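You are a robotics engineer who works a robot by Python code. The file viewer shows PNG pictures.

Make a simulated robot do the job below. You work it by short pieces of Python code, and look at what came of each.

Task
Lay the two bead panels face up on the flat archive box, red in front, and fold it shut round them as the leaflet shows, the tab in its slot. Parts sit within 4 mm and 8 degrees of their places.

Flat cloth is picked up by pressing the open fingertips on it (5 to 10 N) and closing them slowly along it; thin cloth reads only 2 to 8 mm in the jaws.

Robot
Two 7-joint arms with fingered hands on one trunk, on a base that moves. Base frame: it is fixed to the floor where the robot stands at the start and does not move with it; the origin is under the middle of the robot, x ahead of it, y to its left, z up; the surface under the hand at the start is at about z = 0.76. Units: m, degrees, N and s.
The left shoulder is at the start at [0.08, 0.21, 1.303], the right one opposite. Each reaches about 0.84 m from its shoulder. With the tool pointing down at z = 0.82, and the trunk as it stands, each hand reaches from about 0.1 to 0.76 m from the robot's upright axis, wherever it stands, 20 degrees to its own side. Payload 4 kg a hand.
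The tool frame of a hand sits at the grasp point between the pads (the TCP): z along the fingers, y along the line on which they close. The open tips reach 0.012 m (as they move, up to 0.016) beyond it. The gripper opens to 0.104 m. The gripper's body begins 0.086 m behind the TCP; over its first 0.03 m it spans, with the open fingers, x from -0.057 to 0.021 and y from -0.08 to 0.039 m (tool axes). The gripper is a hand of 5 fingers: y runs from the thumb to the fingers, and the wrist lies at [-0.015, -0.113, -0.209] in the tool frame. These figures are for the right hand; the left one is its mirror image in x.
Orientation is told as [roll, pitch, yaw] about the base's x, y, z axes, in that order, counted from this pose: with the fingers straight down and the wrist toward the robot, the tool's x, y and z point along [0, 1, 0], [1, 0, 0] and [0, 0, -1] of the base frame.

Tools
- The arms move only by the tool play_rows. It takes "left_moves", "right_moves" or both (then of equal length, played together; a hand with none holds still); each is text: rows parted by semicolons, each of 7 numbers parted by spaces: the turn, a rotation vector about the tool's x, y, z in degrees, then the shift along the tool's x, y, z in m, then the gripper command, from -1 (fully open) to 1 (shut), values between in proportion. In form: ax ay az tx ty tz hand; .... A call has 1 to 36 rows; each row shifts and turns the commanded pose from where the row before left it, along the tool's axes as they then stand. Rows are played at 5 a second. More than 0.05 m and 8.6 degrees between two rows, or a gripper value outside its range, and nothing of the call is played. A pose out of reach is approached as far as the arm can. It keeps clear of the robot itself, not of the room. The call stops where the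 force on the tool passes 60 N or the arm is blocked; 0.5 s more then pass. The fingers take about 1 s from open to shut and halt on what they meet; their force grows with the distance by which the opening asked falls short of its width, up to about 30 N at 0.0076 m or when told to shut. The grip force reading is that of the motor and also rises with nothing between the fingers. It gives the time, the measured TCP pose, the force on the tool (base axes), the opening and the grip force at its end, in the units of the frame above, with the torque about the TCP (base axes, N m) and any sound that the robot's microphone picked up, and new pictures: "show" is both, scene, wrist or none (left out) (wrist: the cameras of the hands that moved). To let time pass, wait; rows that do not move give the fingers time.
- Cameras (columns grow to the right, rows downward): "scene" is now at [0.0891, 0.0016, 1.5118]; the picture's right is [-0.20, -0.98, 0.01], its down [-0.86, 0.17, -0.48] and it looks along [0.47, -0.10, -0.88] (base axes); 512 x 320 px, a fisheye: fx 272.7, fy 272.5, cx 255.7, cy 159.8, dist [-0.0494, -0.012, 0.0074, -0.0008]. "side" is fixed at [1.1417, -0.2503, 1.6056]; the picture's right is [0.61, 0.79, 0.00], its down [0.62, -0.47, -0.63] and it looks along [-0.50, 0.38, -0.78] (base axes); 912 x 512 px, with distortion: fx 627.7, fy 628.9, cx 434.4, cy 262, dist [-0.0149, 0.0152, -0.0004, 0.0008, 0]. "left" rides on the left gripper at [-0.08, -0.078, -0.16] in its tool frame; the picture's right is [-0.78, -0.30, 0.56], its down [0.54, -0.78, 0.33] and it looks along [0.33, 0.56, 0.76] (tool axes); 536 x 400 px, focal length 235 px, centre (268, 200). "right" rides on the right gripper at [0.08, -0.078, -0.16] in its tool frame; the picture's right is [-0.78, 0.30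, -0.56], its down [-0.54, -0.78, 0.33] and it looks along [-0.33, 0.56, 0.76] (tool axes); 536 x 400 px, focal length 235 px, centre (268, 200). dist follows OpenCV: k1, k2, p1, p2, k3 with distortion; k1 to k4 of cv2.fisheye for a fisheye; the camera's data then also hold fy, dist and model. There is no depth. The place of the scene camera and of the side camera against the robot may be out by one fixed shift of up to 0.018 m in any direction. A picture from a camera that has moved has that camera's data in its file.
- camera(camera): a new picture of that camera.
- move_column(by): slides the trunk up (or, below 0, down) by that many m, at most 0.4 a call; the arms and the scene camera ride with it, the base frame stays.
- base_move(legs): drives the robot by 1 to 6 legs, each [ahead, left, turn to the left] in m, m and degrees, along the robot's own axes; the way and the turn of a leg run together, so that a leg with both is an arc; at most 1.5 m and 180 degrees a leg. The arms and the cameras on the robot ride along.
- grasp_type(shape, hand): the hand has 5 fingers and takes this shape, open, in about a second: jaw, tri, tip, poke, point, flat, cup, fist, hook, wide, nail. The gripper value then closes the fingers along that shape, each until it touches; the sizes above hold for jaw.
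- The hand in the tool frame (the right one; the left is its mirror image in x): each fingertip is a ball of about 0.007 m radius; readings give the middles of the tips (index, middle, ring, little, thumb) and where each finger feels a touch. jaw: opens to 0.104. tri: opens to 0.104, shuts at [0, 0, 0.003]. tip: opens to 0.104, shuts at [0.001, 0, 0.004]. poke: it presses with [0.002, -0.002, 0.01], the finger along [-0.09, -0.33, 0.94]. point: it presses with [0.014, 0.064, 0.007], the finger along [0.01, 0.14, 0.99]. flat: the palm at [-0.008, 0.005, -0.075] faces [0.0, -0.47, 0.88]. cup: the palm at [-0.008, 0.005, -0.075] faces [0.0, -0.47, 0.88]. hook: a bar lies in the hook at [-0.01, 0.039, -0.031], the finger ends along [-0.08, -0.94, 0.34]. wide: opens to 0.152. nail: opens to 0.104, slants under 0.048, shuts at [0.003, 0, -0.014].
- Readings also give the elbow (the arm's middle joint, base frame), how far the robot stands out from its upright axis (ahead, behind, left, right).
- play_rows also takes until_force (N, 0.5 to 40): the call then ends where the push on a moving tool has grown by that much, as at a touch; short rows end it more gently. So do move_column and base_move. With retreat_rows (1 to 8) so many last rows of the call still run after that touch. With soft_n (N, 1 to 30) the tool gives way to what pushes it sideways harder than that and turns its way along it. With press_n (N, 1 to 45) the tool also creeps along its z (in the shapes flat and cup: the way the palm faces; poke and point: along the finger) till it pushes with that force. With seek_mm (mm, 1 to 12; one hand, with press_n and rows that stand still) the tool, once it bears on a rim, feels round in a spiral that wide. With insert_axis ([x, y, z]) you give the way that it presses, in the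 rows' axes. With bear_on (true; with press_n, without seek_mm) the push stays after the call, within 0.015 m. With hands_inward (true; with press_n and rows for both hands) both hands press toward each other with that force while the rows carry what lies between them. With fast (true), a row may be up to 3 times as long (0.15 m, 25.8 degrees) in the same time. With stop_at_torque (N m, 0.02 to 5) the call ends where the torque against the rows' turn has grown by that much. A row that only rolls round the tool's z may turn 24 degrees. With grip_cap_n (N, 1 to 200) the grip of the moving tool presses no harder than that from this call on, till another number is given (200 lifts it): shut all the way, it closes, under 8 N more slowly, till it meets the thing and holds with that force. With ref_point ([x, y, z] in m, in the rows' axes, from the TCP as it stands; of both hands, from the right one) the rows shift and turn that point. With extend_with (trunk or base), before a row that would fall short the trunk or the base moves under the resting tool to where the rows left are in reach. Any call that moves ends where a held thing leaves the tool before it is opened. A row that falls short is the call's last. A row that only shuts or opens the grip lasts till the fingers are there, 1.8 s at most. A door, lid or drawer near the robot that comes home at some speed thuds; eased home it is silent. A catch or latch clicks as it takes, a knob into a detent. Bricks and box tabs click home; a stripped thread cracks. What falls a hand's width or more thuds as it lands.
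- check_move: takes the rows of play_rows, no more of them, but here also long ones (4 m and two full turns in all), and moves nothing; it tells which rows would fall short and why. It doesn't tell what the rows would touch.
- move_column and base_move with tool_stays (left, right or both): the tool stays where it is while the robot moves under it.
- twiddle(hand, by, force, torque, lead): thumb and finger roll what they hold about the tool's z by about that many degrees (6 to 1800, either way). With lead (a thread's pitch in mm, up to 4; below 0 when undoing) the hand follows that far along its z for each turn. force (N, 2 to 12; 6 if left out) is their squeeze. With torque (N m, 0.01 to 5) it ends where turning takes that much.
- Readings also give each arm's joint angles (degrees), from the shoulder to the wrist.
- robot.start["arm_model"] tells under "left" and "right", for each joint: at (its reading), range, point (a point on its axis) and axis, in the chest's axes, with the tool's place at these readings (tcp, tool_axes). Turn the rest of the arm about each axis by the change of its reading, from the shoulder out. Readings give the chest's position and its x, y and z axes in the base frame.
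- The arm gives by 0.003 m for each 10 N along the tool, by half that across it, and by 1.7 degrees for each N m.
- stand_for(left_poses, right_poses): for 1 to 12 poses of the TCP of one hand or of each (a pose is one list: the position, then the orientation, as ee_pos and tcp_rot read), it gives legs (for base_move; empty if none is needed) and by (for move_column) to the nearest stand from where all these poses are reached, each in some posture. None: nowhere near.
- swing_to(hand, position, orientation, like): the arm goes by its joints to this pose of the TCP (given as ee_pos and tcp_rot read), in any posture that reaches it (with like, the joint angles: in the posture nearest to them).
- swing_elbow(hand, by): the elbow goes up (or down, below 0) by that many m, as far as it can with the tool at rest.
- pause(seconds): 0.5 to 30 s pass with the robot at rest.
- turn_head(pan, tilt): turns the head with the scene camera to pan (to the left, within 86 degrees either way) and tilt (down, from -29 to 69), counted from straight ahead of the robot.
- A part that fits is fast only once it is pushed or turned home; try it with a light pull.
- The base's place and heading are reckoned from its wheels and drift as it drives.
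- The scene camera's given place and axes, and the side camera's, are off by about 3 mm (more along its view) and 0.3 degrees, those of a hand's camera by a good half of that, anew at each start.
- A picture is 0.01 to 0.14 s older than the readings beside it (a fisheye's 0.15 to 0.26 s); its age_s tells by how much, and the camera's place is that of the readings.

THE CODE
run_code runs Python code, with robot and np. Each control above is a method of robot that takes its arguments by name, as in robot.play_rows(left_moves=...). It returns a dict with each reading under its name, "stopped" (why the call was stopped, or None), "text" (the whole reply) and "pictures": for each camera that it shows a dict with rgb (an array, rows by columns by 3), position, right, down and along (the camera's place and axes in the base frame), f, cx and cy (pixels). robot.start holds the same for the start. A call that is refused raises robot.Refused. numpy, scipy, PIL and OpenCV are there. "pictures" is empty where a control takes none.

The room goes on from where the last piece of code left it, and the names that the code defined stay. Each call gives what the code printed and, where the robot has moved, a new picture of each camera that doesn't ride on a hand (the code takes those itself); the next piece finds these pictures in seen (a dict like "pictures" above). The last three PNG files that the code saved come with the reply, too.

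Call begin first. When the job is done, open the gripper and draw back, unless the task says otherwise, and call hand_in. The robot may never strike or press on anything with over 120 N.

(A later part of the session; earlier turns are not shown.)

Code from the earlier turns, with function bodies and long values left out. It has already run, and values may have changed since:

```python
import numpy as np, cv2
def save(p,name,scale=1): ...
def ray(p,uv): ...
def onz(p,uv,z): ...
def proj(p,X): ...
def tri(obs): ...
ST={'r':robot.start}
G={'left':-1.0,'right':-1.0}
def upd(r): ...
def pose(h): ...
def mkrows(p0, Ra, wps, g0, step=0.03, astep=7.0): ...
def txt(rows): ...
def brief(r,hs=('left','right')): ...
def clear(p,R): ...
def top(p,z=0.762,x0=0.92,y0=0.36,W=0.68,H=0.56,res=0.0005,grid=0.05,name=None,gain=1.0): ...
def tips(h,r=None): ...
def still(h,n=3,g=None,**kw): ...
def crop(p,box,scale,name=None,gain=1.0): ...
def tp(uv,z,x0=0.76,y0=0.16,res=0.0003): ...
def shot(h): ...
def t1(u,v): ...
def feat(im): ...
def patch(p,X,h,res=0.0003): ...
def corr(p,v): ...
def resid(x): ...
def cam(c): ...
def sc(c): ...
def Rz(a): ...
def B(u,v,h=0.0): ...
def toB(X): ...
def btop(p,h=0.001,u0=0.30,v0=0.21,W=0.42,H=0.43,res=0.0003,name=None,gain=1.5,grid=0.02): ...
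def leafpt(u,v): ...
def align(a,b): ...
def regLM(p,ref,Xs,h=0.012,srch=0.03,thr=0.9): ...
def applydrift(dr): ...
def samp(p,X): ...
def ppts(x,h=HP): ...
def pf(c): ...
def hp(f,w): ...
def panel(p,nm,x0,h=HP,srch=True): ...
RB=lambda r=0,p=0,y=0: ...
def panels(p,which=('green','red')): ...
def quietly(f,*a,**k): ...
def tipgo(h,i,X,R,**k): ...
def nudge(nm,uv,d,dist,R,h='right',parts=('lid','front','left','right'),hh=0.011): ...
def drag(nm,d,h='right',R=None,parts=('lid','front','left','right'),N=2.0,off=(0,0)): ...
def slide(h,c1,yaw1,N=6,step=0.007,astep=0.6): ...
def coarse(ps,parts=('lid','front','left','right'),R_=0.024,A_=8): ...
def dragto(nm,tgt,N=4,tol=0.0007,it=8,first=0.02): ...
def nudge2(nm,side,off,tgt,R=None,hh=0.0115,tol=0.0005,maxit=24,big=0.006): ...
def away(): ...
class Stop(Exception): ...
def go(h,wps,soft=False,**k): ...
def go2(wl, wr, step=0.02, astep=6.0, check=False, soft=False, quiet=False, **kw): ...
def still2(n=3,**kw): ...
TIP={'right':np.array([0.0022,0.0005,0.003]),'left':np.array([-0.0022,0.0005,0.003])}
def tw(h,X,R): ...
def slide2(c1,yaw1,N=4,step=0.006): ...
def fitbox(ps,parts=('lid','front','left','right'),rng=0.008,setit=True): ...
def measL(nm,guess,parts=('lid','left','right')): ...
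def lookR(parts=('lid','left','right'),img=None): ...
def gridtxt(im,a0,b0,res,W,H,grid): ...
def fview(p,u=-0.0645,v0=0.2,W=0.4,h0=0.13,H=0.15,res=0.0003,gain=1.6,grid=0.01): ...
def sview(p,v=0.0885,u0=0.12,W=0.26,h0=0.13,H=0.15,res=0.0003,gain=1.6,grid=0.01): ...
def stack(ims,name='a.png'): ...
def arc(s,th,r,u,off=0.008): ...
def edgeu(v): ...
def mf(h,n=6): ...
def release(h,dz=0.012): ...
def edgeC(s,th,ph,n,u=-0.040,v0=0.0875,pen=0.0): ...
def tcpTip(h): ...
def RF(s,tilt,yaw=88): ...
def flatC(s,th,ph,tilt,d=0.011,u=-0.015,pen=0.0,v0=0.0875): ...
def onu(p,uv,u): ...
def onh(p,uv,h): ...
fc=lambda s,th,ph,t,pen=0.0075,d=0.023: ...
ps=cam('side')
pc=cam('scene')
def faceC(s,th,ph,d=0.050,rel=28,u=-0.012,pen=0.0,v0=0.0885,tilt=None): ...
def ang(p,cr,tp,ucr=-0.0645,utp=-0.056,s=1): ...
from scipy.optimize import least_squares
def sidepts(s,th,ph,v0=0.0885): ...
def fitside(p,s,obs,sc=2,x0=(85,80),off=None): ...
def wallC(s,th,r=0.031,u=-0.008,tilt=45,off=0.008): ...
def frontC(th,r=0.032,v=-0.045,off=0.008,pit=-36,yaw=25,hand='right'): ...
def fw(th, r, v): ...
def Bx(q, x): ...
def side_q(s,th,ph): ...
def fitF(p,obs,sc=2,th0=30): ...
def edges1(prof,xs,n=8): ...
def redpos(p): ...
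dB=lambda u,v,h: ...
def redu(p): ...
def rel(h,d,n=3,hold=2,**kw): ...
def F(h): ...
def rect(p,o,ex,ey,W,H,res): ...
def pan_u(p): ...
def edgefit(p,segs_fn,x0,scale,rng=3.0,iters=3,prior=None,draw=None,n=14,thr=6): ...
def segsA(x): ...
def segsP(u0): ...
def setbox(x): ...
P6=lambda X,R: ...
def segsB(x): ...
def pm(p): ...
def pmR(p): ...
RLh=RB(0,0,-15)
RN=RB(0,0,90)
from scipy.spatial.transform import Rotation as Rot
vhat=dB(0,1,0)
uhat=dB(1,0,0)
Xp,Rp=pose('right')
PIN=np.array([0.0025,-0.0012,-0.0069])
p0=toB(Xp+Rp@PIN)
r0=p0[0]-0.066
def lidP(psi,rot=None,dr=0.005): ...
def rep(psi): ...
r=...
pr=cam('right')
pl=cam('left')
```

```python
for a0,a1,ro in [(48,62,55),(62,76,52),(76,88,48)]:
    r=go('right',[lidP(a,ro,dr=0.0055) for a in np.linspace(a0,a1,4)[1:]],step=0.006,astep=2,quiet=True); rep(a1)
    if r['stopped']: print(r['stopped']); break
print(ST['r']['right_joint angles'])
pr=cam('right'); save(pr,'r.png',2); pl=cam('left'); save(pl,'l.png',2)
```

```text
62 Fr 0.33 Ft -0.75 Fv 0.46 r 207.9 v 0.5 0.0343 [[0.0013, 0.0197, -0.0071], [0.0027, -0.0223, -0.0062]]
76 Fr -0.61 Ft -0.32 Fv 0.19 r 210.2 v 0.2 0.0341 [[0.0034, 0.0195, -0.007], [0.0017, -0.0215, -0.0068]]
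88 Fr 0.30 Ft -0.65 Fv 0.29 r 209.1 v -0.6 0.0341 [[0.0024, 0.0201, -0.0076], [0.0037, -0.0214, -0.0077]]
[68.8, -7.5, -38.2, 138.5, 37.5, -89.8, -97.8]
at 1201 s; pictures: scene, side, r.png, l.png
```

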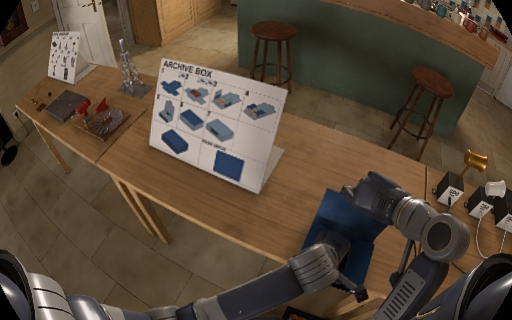

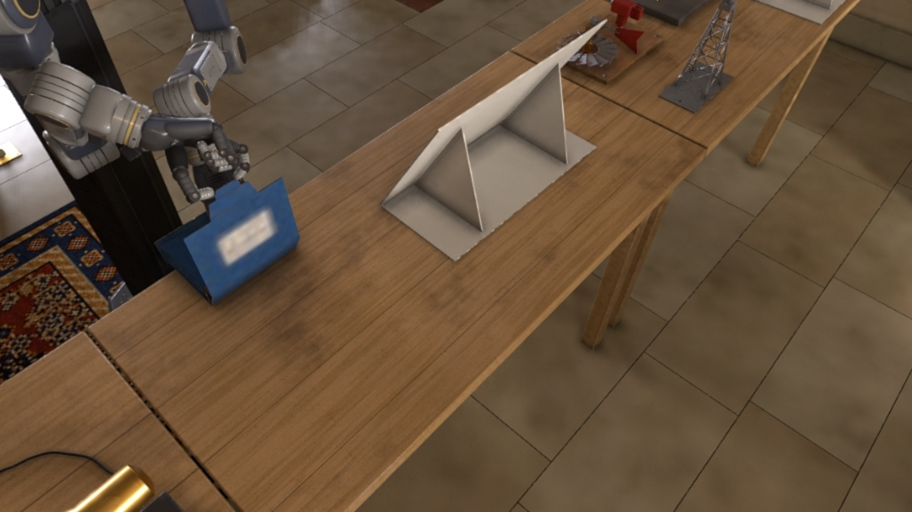

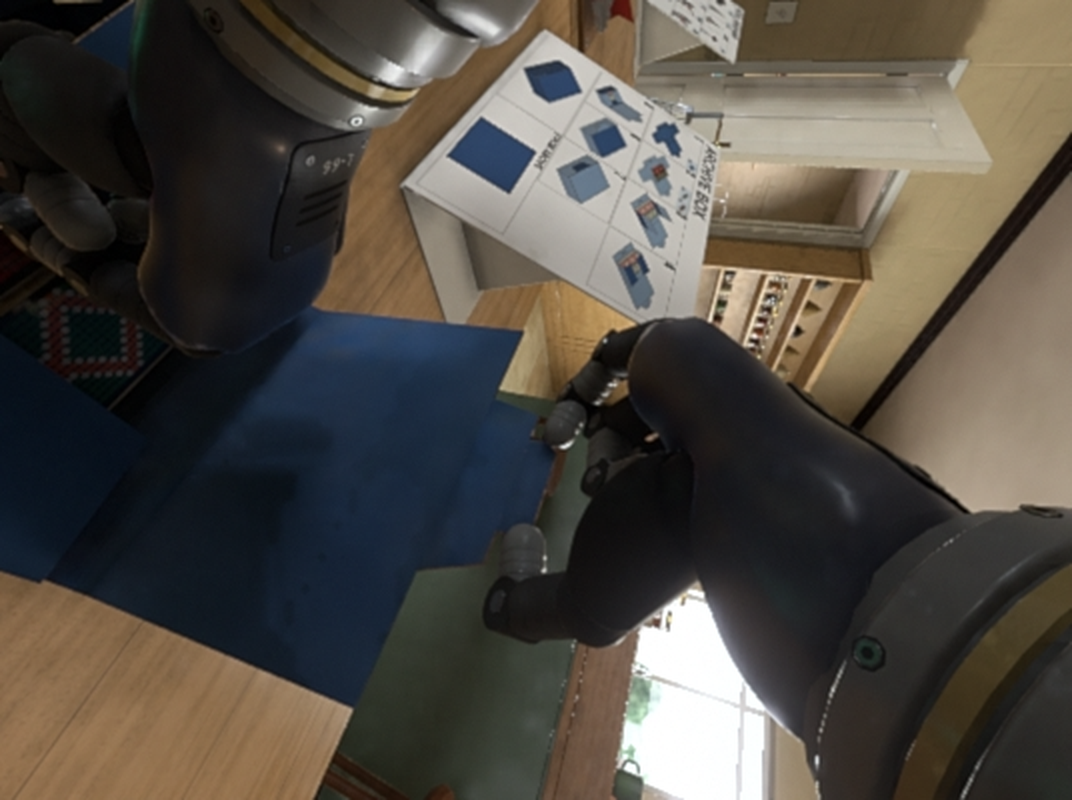

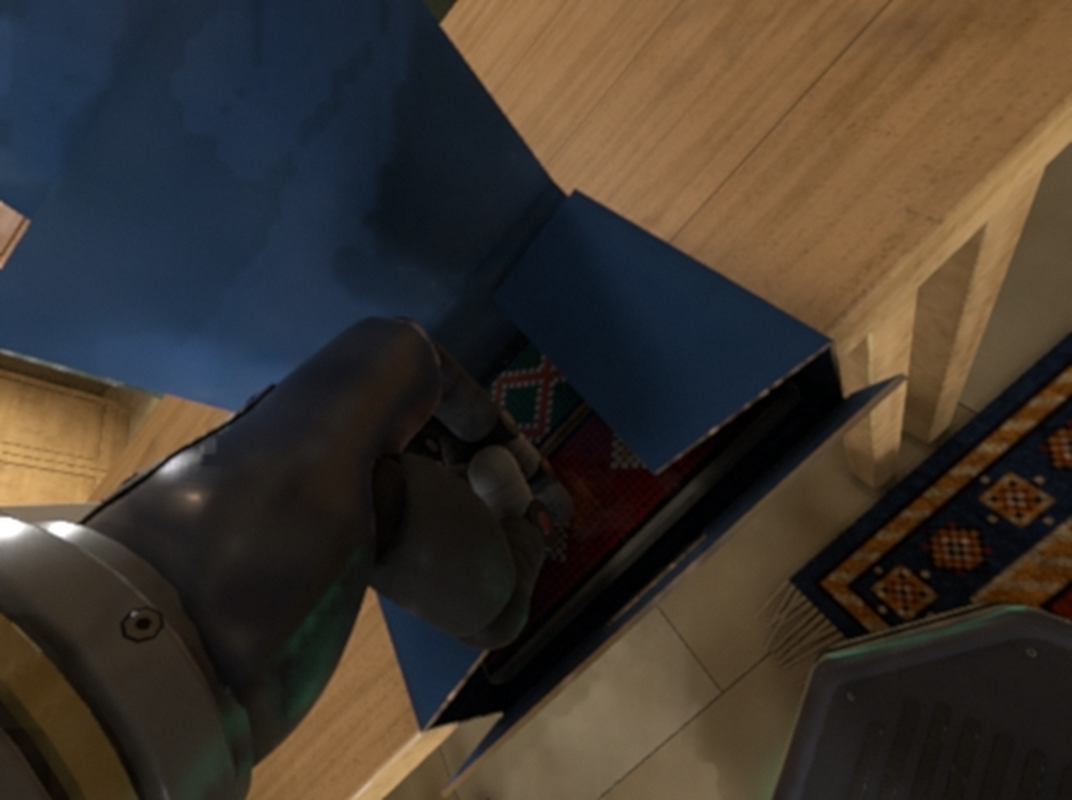

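```python
def lidQ(psi,r,rot):
    t=np.radians(psi); R=Rot.from_rotvec(-vhat*np.radians(rot)).as_matrix()@RN
    return B(0.066+r*np.cos(t),p0[1],p0[2]+r*np.sin(t))-R@PIN,R
for ro in (40,25,10):
    print(ro); go('right',[lidQ(95,0.210,(48+ro)/2),lidQ(101,0.211,ro),lidQ(107,0.2115,ro)],check=True)
def fitlid(p,obs,sc=2,x0=(75,25)):
    def M(x):
        b=np.radians(x[0]); l=np.radians(x[0]+x[1]); c=np.array([0.066+0.047*np.cos(b),0.0006+0.047*np.sin(b)]); e=c+0.134*np.array([np.cos(l),np.sin(l)])
        return dict(cr=B(c[0],-0.0878,c[1]),cl=B(c[0],0.0878,c[1]),er=B(e[0],-0.0878,e[1]),el=B(e[0],0.0878,e[1]),sr=B(e[0],-0.041,e[1]),sl=B(e[0],0.041,e[1]))
    q=least_squares(lambda x:np.concatenate([np.array(proj(p,M(x)[k])).ravel()[:2]-np.array(v)/sc for k,v in obs.items()]),x0); print('back %.1f lid crease %.1f'%tuple(q.x),'rms %.2f'%np.sqrt(np.mean(q.fun**2))); return q.x
fitlid(pr,dict(cr=(49,581),er=(353,706),el=(523,329),sr=(415,571),sl=(497,399)))
```

```text
40
right hand would fall short: row 3 (row 3: joint 4 at its end (1 is at the shoulder); short by 0.019 m and 0.0 degrees; the last pose is in reach with the trunk moved by 0.05 m; with extend_with the robot looks for a place from which the rows are in reach)
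right fingertips at the last pose, as now bent (base frame): [[0.366, -0.088, 0.969], [0.352, -0.117, 1.009], [0.361, -0.119, 1.024], [0.365, -0.119, 1.035], [0.375, -0.138, 0.969]]
25
every row is in reach
right fingertips at the last pose, as now bent (base frame): [[0.368, -0.088, 0.97], [0.364, -0.115, 1.013], [0.377, -0.117, 1.026], [0.384, -0.116, 1.036], [0.376, -0.138, 0.97]]
10
every row is in reach
right fingertips at the last pose, as now bent (base frame): [[0.37, -0.087, 0.97], [0.377, -0.113, 1.015], [0.393, -0.114, 1.023], [0.402, -0.113, 1.031], [0.378, -0.138, 0.97]]
back 92.3 lid crease -5.8 rms 2.65
at 1201 s; pictures: scene, side
```

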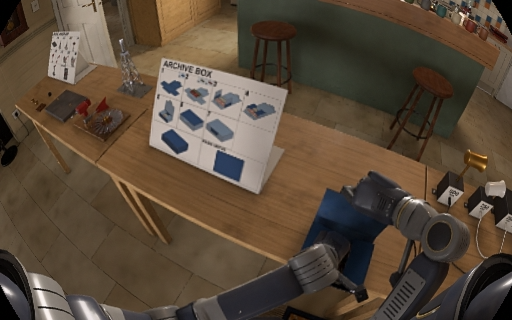

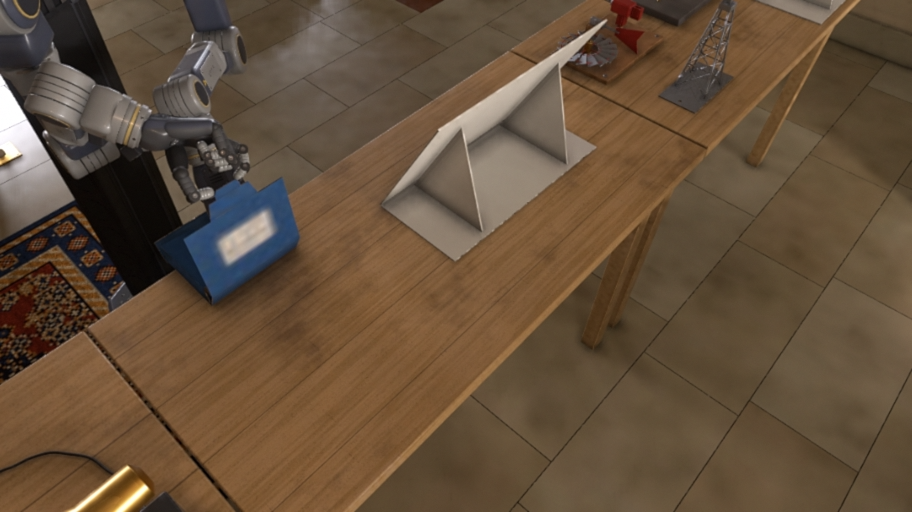

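```python
fitlid(pr,dict(er=(353,706),el=(523,329),sr=(415,571),sl=(497,399)))
for a,rr,ro in [(94,0.2105,38),(100,0.2115,28),(105,0.2115,24)]:
    r=go('right',[lidQ(a,rr,ro)],step=0.006,astep=2,quiet=True); fr=rep(a)
    if r['stopped']: print(r['stopped']); break
print(ST['r']['right_joint angles'],ST['r']['left_mean force'])
pr=cam('right'); save(pr,'r.png',2); pl=cam('left'); save(pl,'l.png',2); ps=cam('side'); crop(ps,(130,110,330,320),5,'s.png',gain=1.3)
```

```text
back 65.2 lid crease 28.6 rms 1.14
94 Fr -0.47 Ft -0.33 Fv -1.86 r 209.1 v -1.2 0.0341 [[0.0029, 0.0203, -0.0076], [0.0029, -0.0224, -0.0077]]
t 1204.2 stopped: stopped in row 4 (right hand): the held thing left the tool; the commanded pose is now the measured one
  left [0.3488, -0.104, 0.7825] [-0.1, -0.4, -6.1] F [-2.1, 0.2, 9.9] M [-0.07, 0.06, 0.02] w 0.0003 gf 0.1
  right [0.4194, -0.1019, 0.9669] [-34.6, -0.1, 99.3] F [0.1, 0.1, 0.5] M [0.0, 0.05, 0.0] w 0.0203 gf 0.0
  >> left_still pressing with: 9
  >> left_touch: [[-0.0073, -0.0064, 0.0075], -, -, -, -]
  >> right joints allow a turn about the tool's z of: [20.0, -250.0]
  >> stops so far: 1
  >> stopped in row 4 (right hand): the held thing left the tool; the commanded pose is now the measured one
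Traceback (most recent call last):
  File "code152", line 3, in <module>
    r=go('right',[lidQ(a,rr,ro)],step=0.006,astep=2,quiet=True); fr=rep(a)
  File "code53", line 10, in go
    brief(r); raise Stop(r['stopped'])
              ^^^^^^^^^^^^^^^^^^^^^^^^
Stop: stopped in row 4 (right hand): the held thing left the tool; the commanded pose is now the measured one
at 1204 s; pictures: scene, side
```

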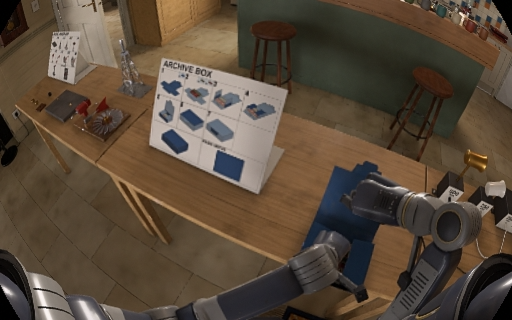

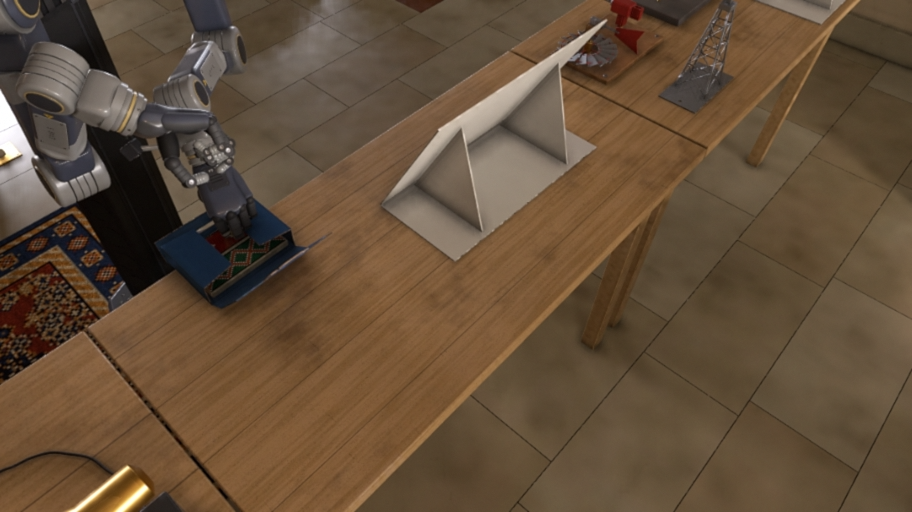

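```python
pc2=cam('scene')
for nm,a,b in [('lamp',(357,70),(475,160)),('box500',(345,111),(446,196))]:
    t=tri([(pc,np.array(a,float)),(pc2,np.array(b,float))]); t=t[0] if isinstance(t,tuple) else t; print(nm,np.round(t,3),np.round(toB(np.array(t)),3))
G['right']=-1
go('right',[(B(0.06,-0.08,0.22),RB(0,0,85)),(B(0.08,-0.24,0.14),RB(0,-5,80))],quiet=True)
r=upd(robot.grasp_type(shape='flat',hand='right')); TIP['right']=np.array([-0.0111,0.106,-0.0192])
print(r['right_joint angles'],r['right_elbow'])
pr=cam('right'); save(pr,'r.png',2); pl=cam('left'); save(pl,'l.png',2)
```

```text
lamp [ 0.812 -0.407  0.953] [ 0.389 -0.361  0.192]
box500 [ 0.797 -0.401  0.763] [ 0.376 -0.353  0.002]
[101.7, 40.9, -49.8, 87.3, 79.7, -112.9, -80.3] [0.2427, -0.447, 0.9544]
at 1209 s; pictures: scene, side, r.png, l.png
```

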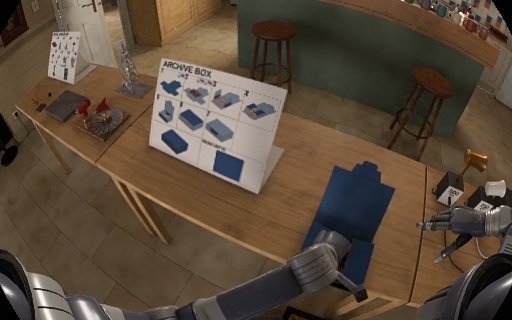

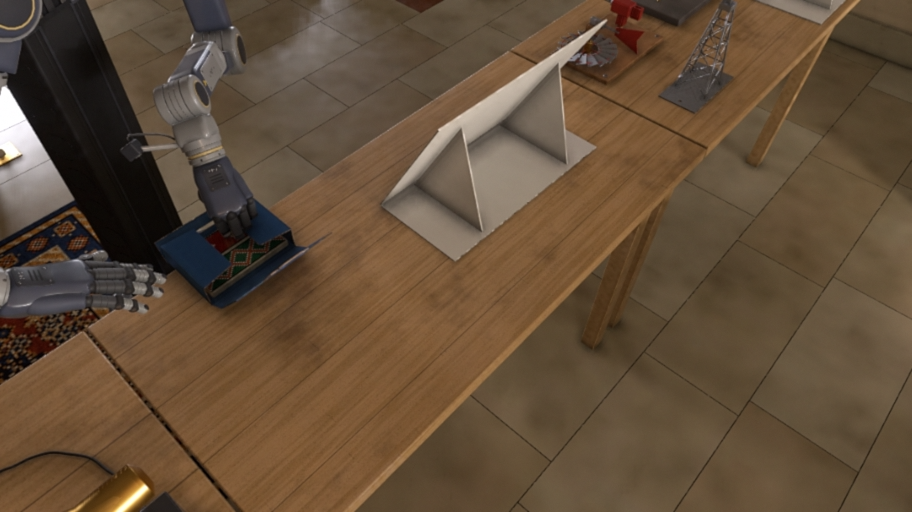

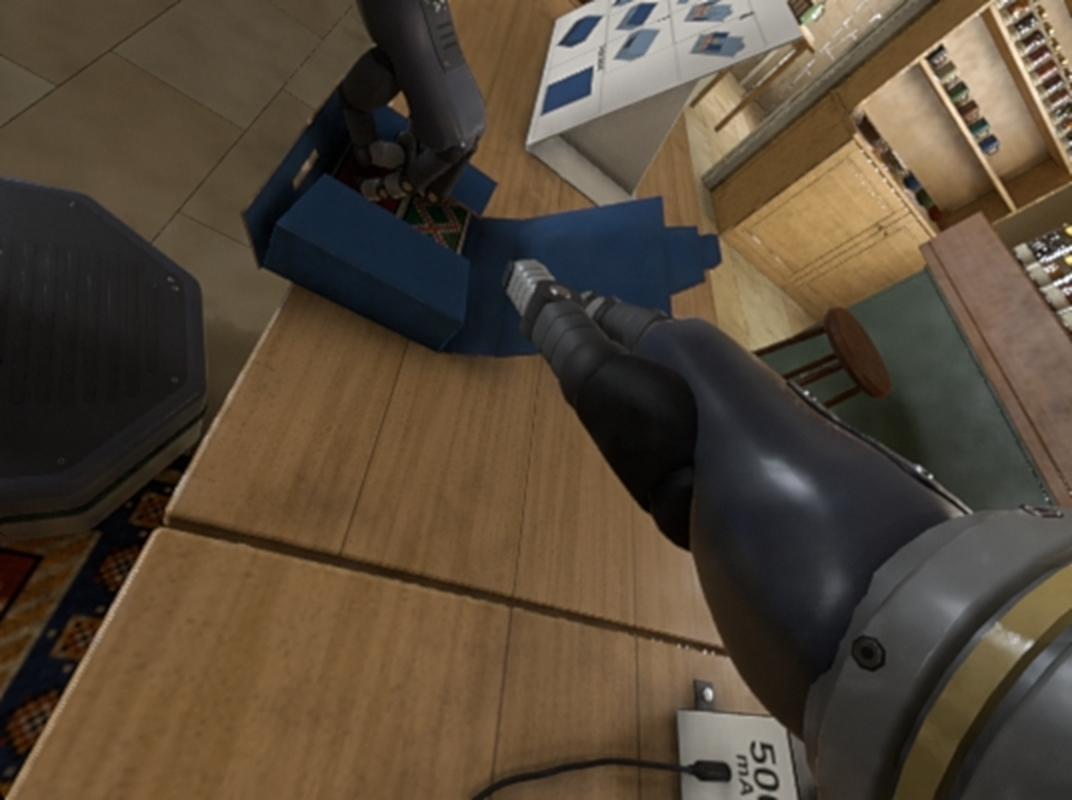

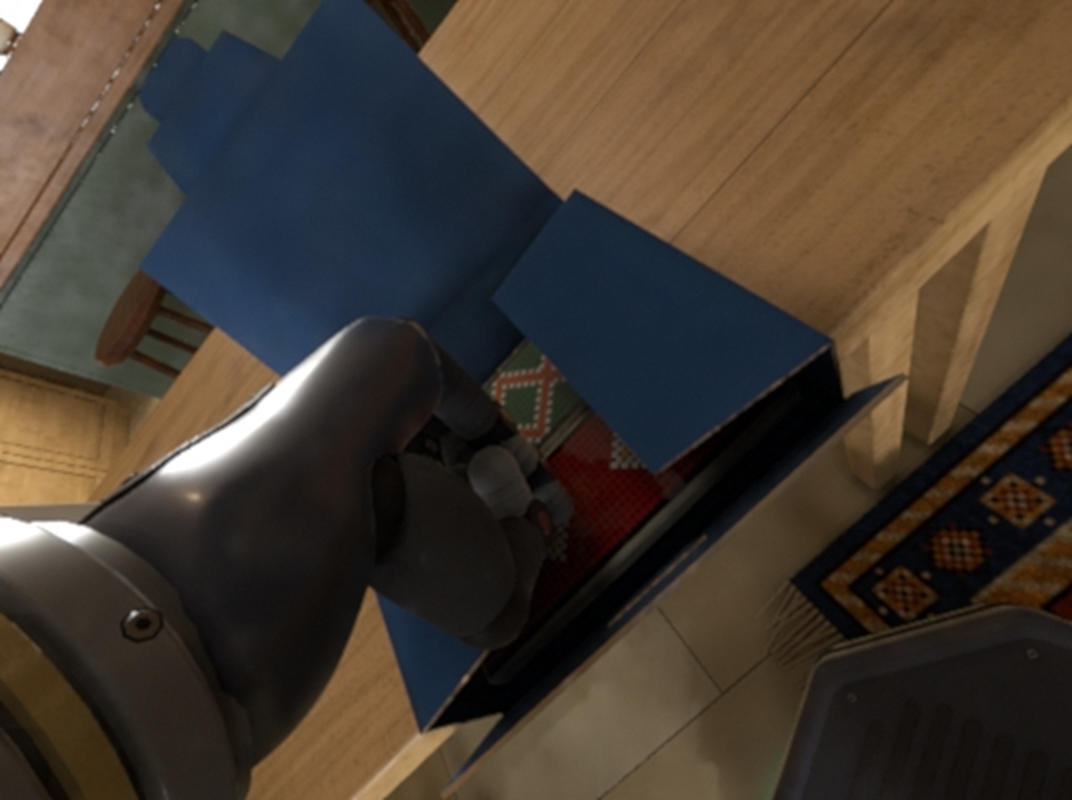

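```python
release('left')
go('left',[tw('left',B(-0.015,0.010,0.075),RLh),tw('left',B(0.0,0.05,0.095),RLh)],quiet=True,step=0.01)
r=upd(robot.base_move(legs=[[-0.065,-0.005,0],[0,0,-24]],tool_stays='both'))
print(r['stopped'],r['robot x, y, heading'],r['left_joint angles'],r['right_joint angles'],r['left_elbow'],r['right_elbow'])
print(toB(pose('left')[0]),toB(pose('right')[0]))
def segsC(x):
    L=[((-0.05,-0.0892,0.0438),(0.0645,-0.0892,0.0438)),((-0.0645,0.0875,0.0438),(-0.02,0.0875,0.0438)),
       ((-0.0645,0.0885,0.0435),(-0.056,0.028,0.0435)),((-0.0645,-0.0885,0.0435),(-0.056,-0.028,0.0435)),((-0.05,-0.0275,0.0432),(0.02,-0.0275,0.0432))]
    return [(Bx(np.array(a),x),Bx(np.array(b),x)) for a,b in L]
pl=cam('left')
x,rs=edgefit(pl,segsC,[0,0,0,0],[.001,.001,1,.001],rng=6,iters=4,prior=lambda x:[x[3]*1000],draw='a.png'); print(np.round(x*[1000,1000,1,1000],2),rs)
pr=cam('right'); save(pr,'r.png',2)
```

```text
None [-0.0549, -0.1883, 11.1] [-26.5, 11.9, -3.3, 109.9, -7.7, -85.7, 10.6] [54.1, 52.3, -52.5, 71.2, 83.3, -94.6, -72.8] [0.0214, 0.0228, 0.8913] [0.2222, -0.5474, 0.9971]
[-0.0006  0.0515  0.0972] [ 0.0797 -0.2424  0.1375]
[-1.59  0.85  0.75  0.15] [0.14, 0.13, -0.02, -0.04, -0.66]
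at 1218 s; pictures: scene, side, a.png, r.png
```

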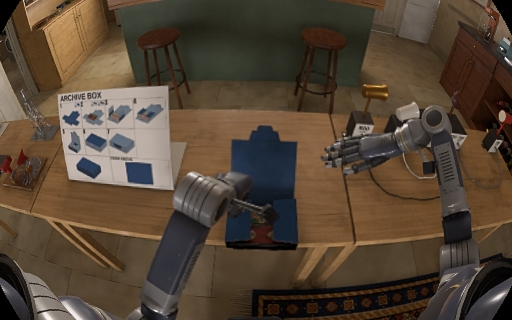

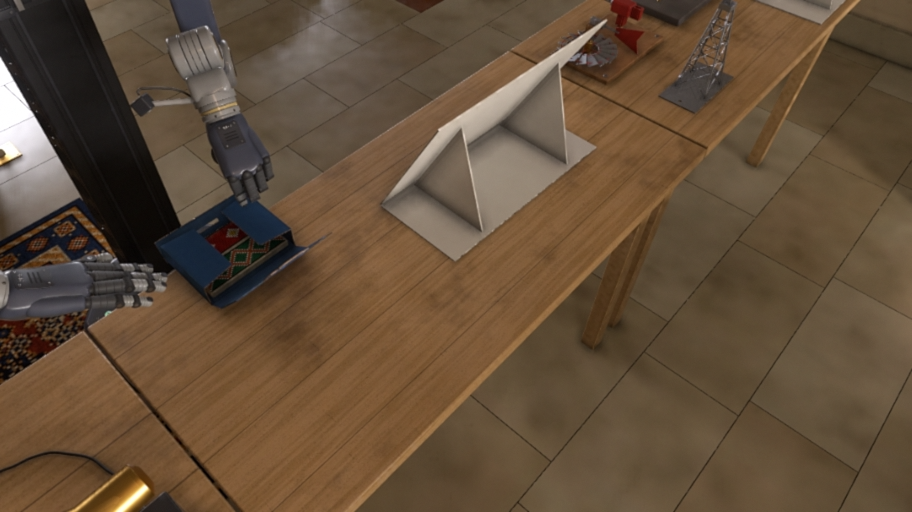

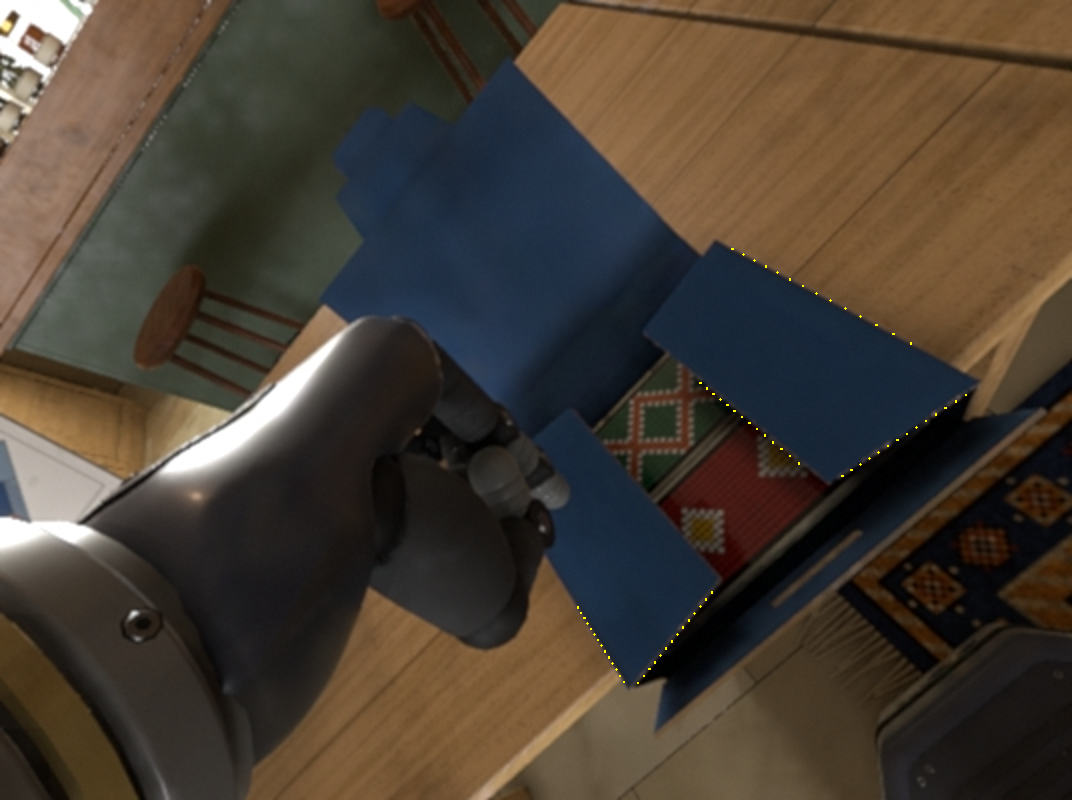

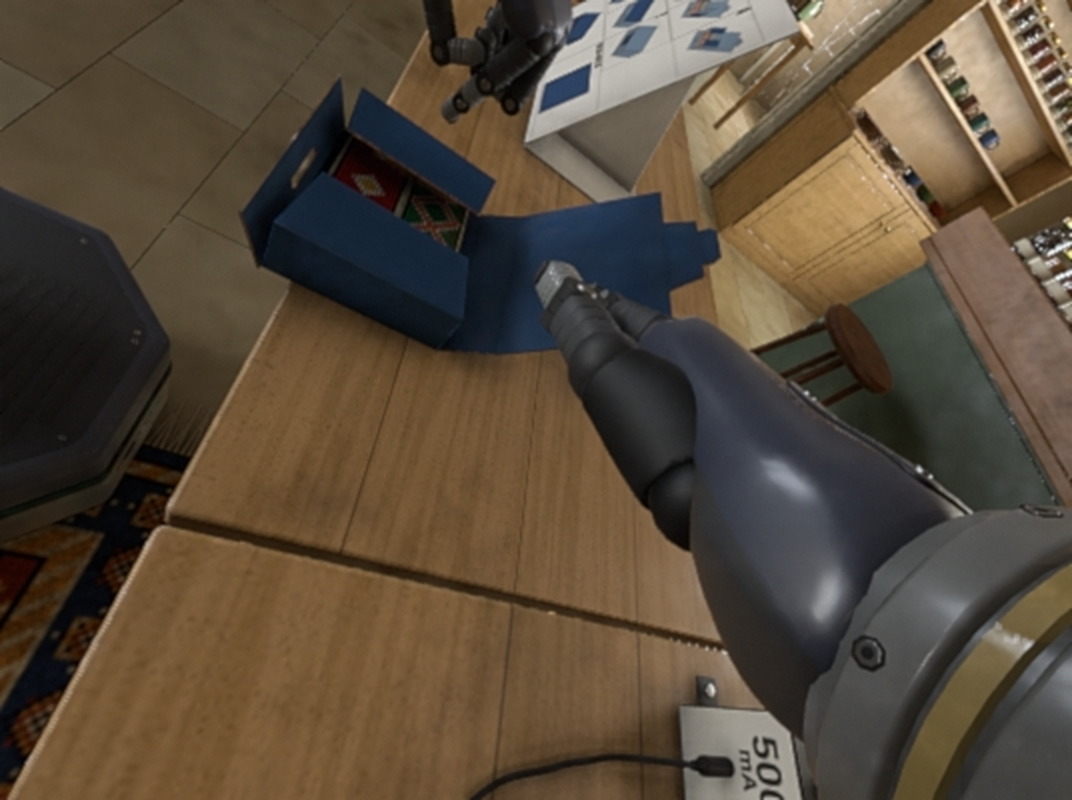

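```python
xb=x.copy()
y,rs=edgefit(pl,segsP((-0.0575,0.0573)),[0,0],[.001,.001],rng=1.5); print('green rear, red front',57.3+y[0]*1000,-57.5+y[1]*1000)
setbox(x)
xl=fitlid(pl,dict(er=(511,59),el=(322,299),sr=(452,124),sl=(363,238)),x0=(45,8))
go('left',[tw('left',B(-0.018,0.010,0.075),RLh),tw('left',B(-0.018,0.010,0.03),RLh)],quiet=True,step=0.01)
r=go('left',[tw('left',B(-0.018,0.010,0.014),RLh)],step=0.002,until_force=2.5,quiet=True); print(r['stopped'],toB(tips('left')[0]))
r=still('left',12,press_n=9,bear_on=True); print(F('left'),toB(tips('left')[0]))
IDX=np.array([0.0123,0.0966,-0.0239])
def idxP(u,v,h,tilt=15,yaw=88,roll=0):
    R=Rot.from_rotvec(-vhat*np.radians(roll)).as_matrix()@RF(-1,tilt,yaw); return B(u,v,h)-R@IDX,R
vhat=dB(0,1,0); uhat=dB(1,0,0)
def lidpt(be,de,d,off=0.009):
    b=np.radians(be); l=np.radians(be+de)
    return 0.066+0.047*np.cos(b)+d*np.cos(l)+off*np.sin(l), 0.0006+0.047*np.sin(b)+d*np.sin(l)-off*np.cos(l)
def lidI(be,de,d,v=-0.066,off=0.009,**k):
    u,h=lidpt(be,de,d,off); return idxP(u,v,h,**k)
wr=[idxP(0.145,-0.13,0.06),idxP(0.145,-0.066,0.04)]+[lidI(b,d,0.022) for b,d in [(42,7),(55,12),(70,16),(85,18),(93,20)]]
go('right',wr,check=True)
```

```text
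green rear, red front 57.68860932114851 -58.488585886103344
{'c': array([ 0.369 , -0.1118]), 'yaw': np.float64(9.873082006048874)}
back 34.0 lid crease 17.0 rms 1.57
stopped in row 7 (left hand): the force on the tool changed by as much as was asked; the commanded pose now lies on the row's line, as far along as the tool got [-0.0195  0.0075  0.024 ]
[ 1.3  -1.18  8.18] [-0.017   0.0083  0.0207]
every row is in reach
right fingertips at the last pose, as now bent (base frame): [[0.445, -0.168, 0.83], [0.466, -0.156, 0.824], [0.487, -0.159, 0.833], [0.513, -0.179, 0.84], [0.422, -0.214, 0.846]]
at 1225 s; pictures: scene, side
```

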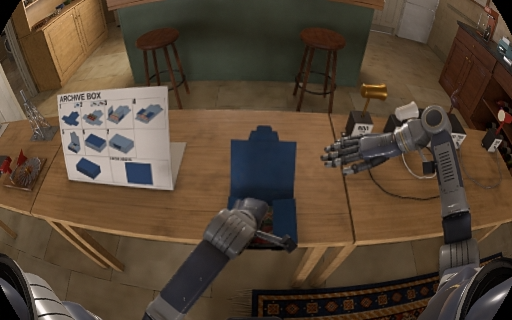

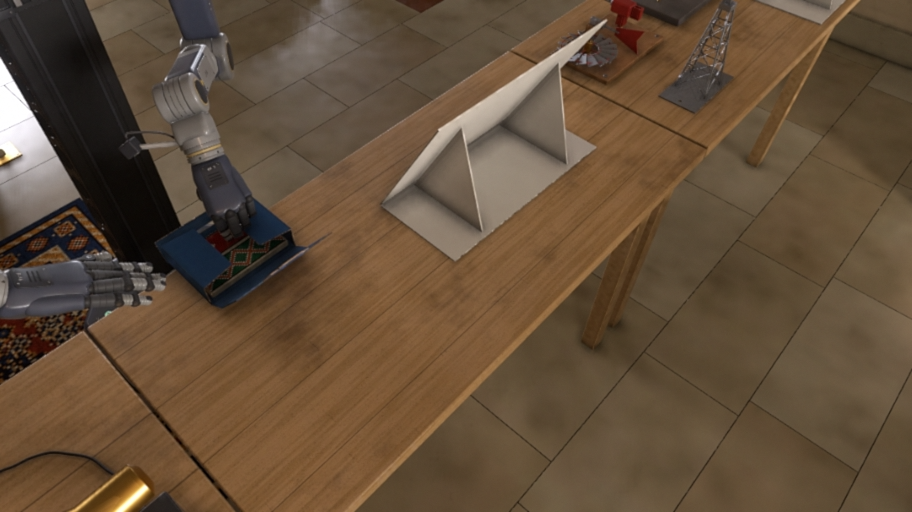

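```python
go('right',[idxP(0.145,-0.14,0.07),idxP(0.145,-0.12,0.034)],quiet=True,step=0.012)
r=go('right',[idxP(0.142,-0.066,0.03)],quiet=True,step=0.005,until_force=2); print(r['stopped'],[np.round(toB(t),3) for t in tips('right')])
for u,h in [(0.12,0.031),(0.105,0.036),(0.092,0.038),(0.082,0.038),(0.076,0.038),(0.072,0.038)]:
    r=go('right',[idxP(u,-0.066,h)],quiet=True,step=0.003 if u>0.08 else 0.0015,until_force=2.0)
    m=mf('right',3); print(u,r['stopped'] and 'stop',F('right'),np.round(toB(tips('right')[0]),4))
    if r['stopped'] or abs(F('right')[0])>2.5: break
pr=cam('right'); save(pr,'r.png',2); pl=cam('left'); save(pl,'l.png',2)
```

```text
None [array([ 0.142, -0.068,  0.03 ]), array([ 0.165, -0.06 ,  0.023]), array([ 0.186, -0.068,  0.032]), array([ 0.208, -0.091,  0.039]), array([ 0.112, -0.11 ,  0.046])]
0.12 None [0.18 0.02 0.29] [ 0.1212 -0.0703  0.0264]
0.105 None [0.52 0.24 0.17] [ 0.1059 -0.0664  0.0388]
0.092 None [ 1.24 -0.12 -0.05] [ 0.0926 -0.0658  0.0365]
0.082 None [1.11 0.43 0.73] [ 0.0812 -0.0655  0.0398]
0.076 None [0.79 0.03 0.21] [ 0.0763 -0.0662  0.0381]
0.072 None [ 1.26  0.11 -0.05] [ 0.0746 -0.0662  0.0385]
at 1248 s; pictures: scene, side, r.png, l.png
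```

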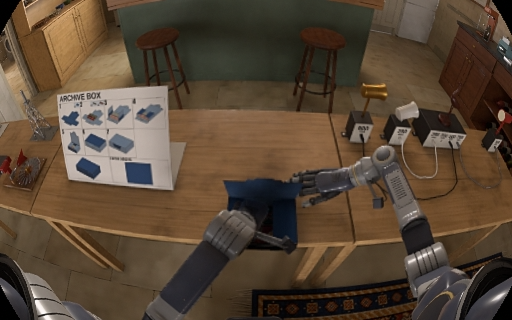

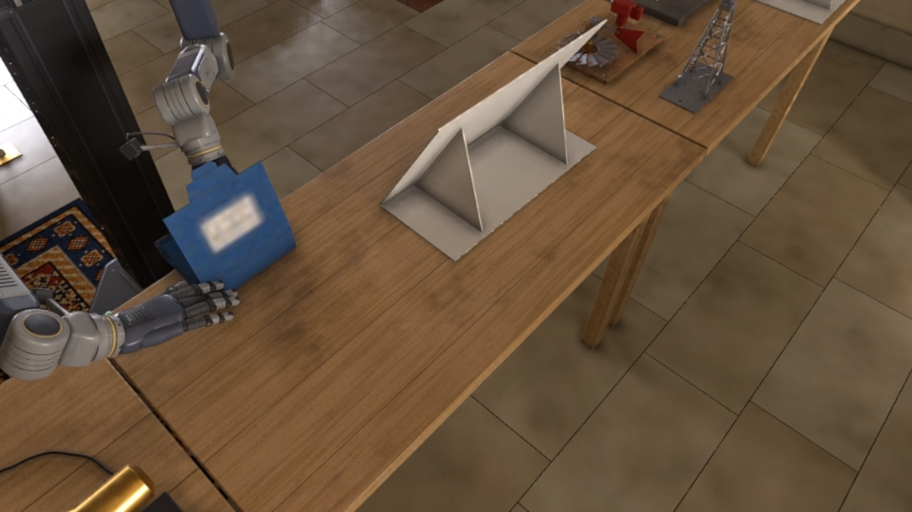

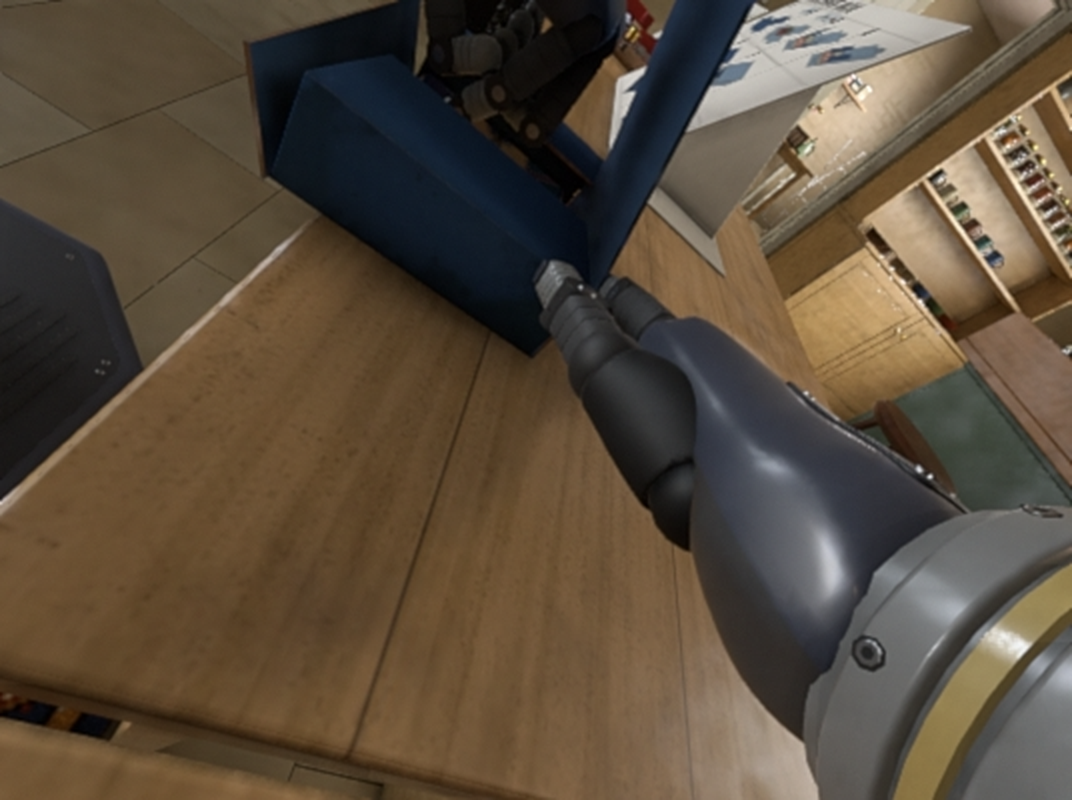

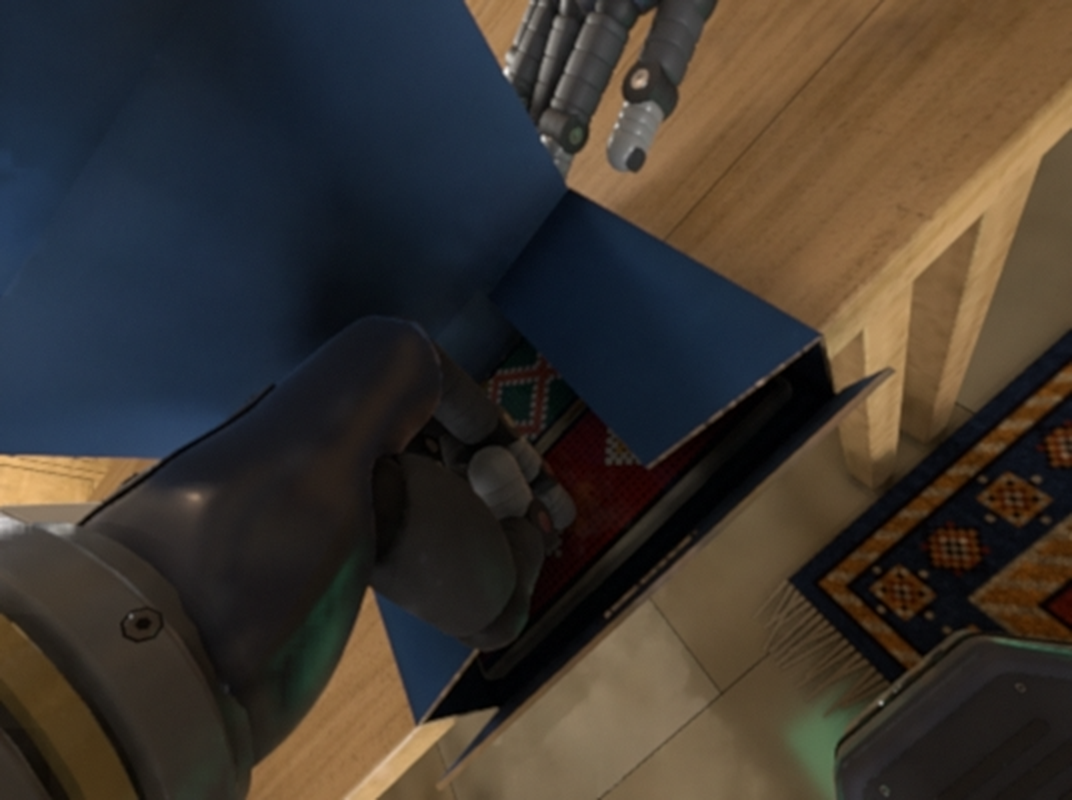

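```python
for k in range(4):
    r=rel('right',dB(-0.0012,0,0),3,3); print(F('right'),np.round(toB(tips('right')[0]),4))
    if F('right')[0]>2.2: break
upd(robot.pause(seconds=2))
r=rel('right',dB(0.012,0,0),6,0); r=rel('right',dB(0.025,0,0),8,2)
release('left')
go('left',[tw('left',B(-0.018,0.010,0.07),RLh),tw('left',B(-0.09,0.06,0.10),RLh),tw('left',B(-0.13,0.13,0.10),RB(0,-15,-25))],quiet=True,step=0.01)
pl=cam('left'); save(pl,'l.png',2); pr=cam('right'); save(pr,'r.png',2)
```

```text
[2.37 0.41 0.43] [ 0.074  -0.0688  0.0377]
at 1263 s; pictures: scene, side, l.png, r.png
```

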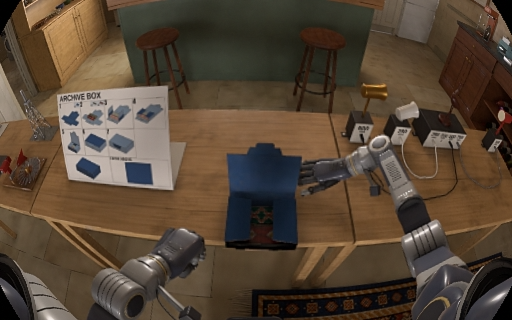

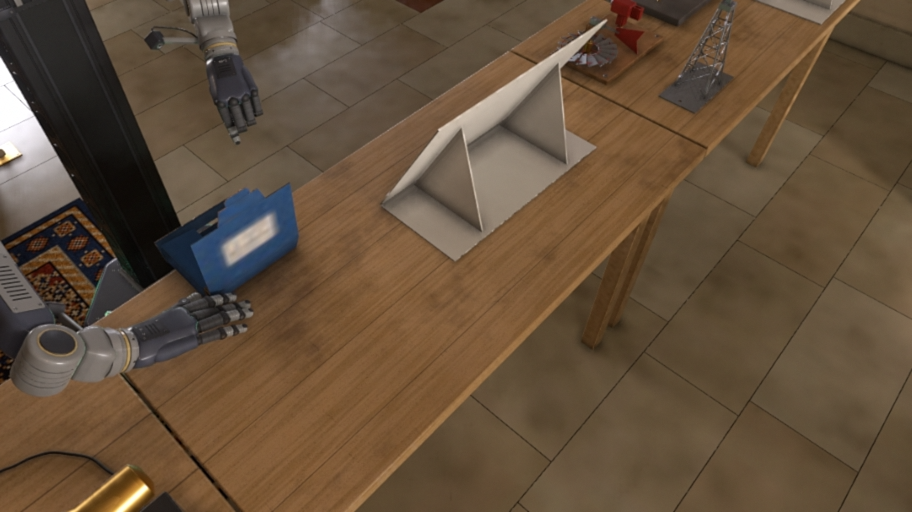

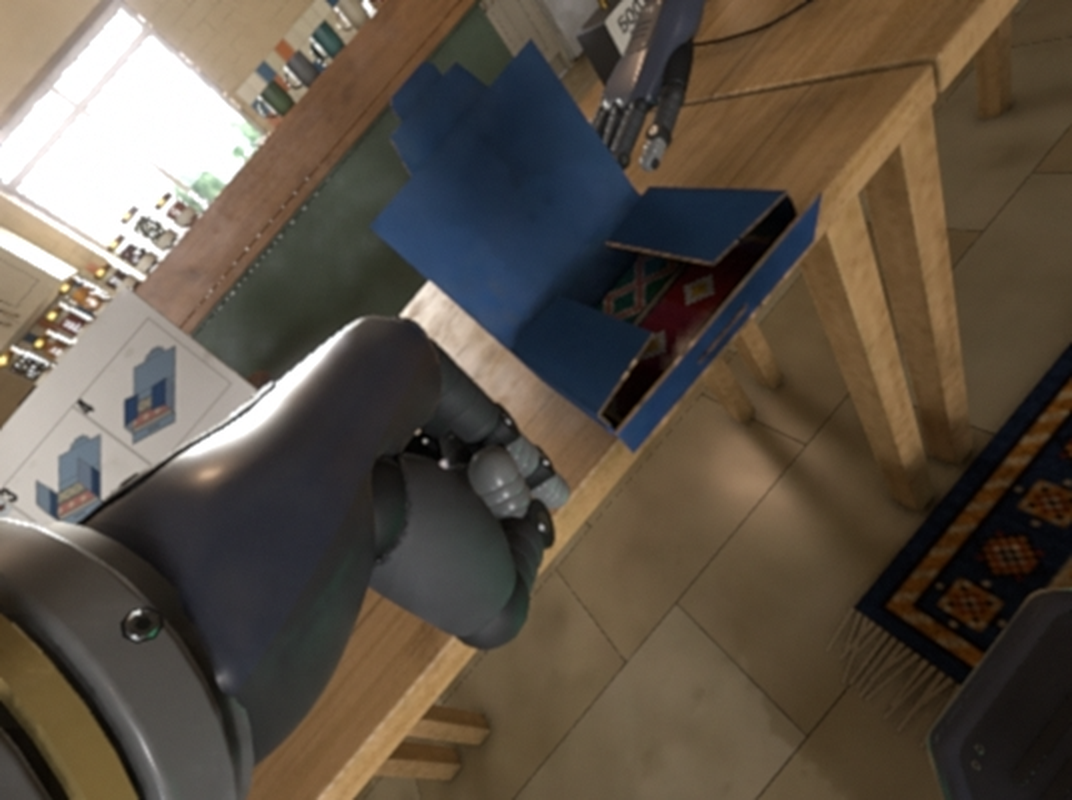

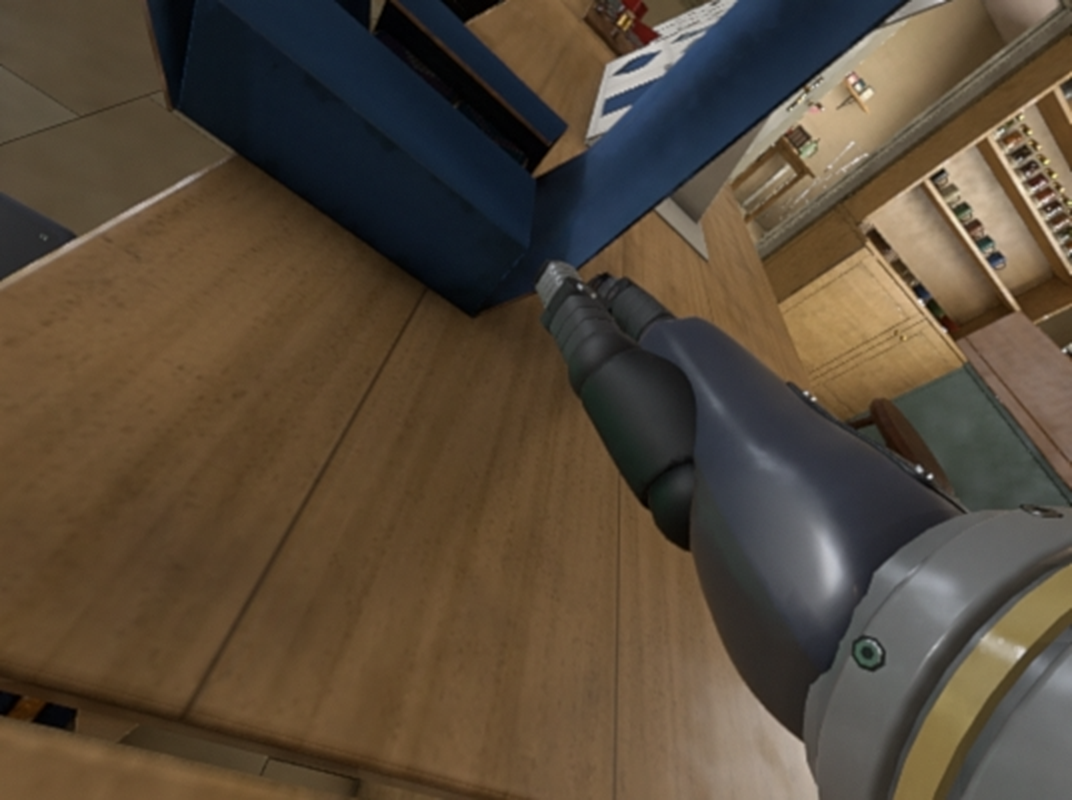

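```python
xl=fitlid(pl,dict(er=(531,40),el=(373,227),sr=(489,87),sl=(412,177)),x0=(66,22))
sched=[(68,24,0.112),(76,31,0.112),(85,39,0.112),(90,48,0.112),(90,60,0.11),(89,72,0.105),(88,84,0.10),(88,91,0.098)]
wr=[idxP(0.125,-0.066,0.05),idxP(0.115,-0.064,0.15)]+[lidI(b,d,dd,v=-0.062) for b,d,dd in sched]
go('right',wr,check=True)
go('right',wr[:2],quiet=True,step=0.008,until_force=2)
go('right',wr[2:6],quiet=True,step=0.005,until_force=2); r=still('right',4); print(F('right'),np.round(toB(tips('right')[0]),4))
pl=cam('left'); save(pl,'l.png',2)
```

```text
back 64.6 lid crease 23.2 rms 1.03
every row is in reach
right fingertips at the last pose, as now bent (base frame): [[0.351, -0.179, 0.82], [0.372, -0.167, 0.813], [0.394, -0.172, 0.821], [0.42, -0.192, 0.828], [0.329, -0.226, 0.834]]
[0.36 0.26 0.01] [-0.0119 -0.0629  0.1305]
at 1276 s; pictures: scene, side, l.png
```

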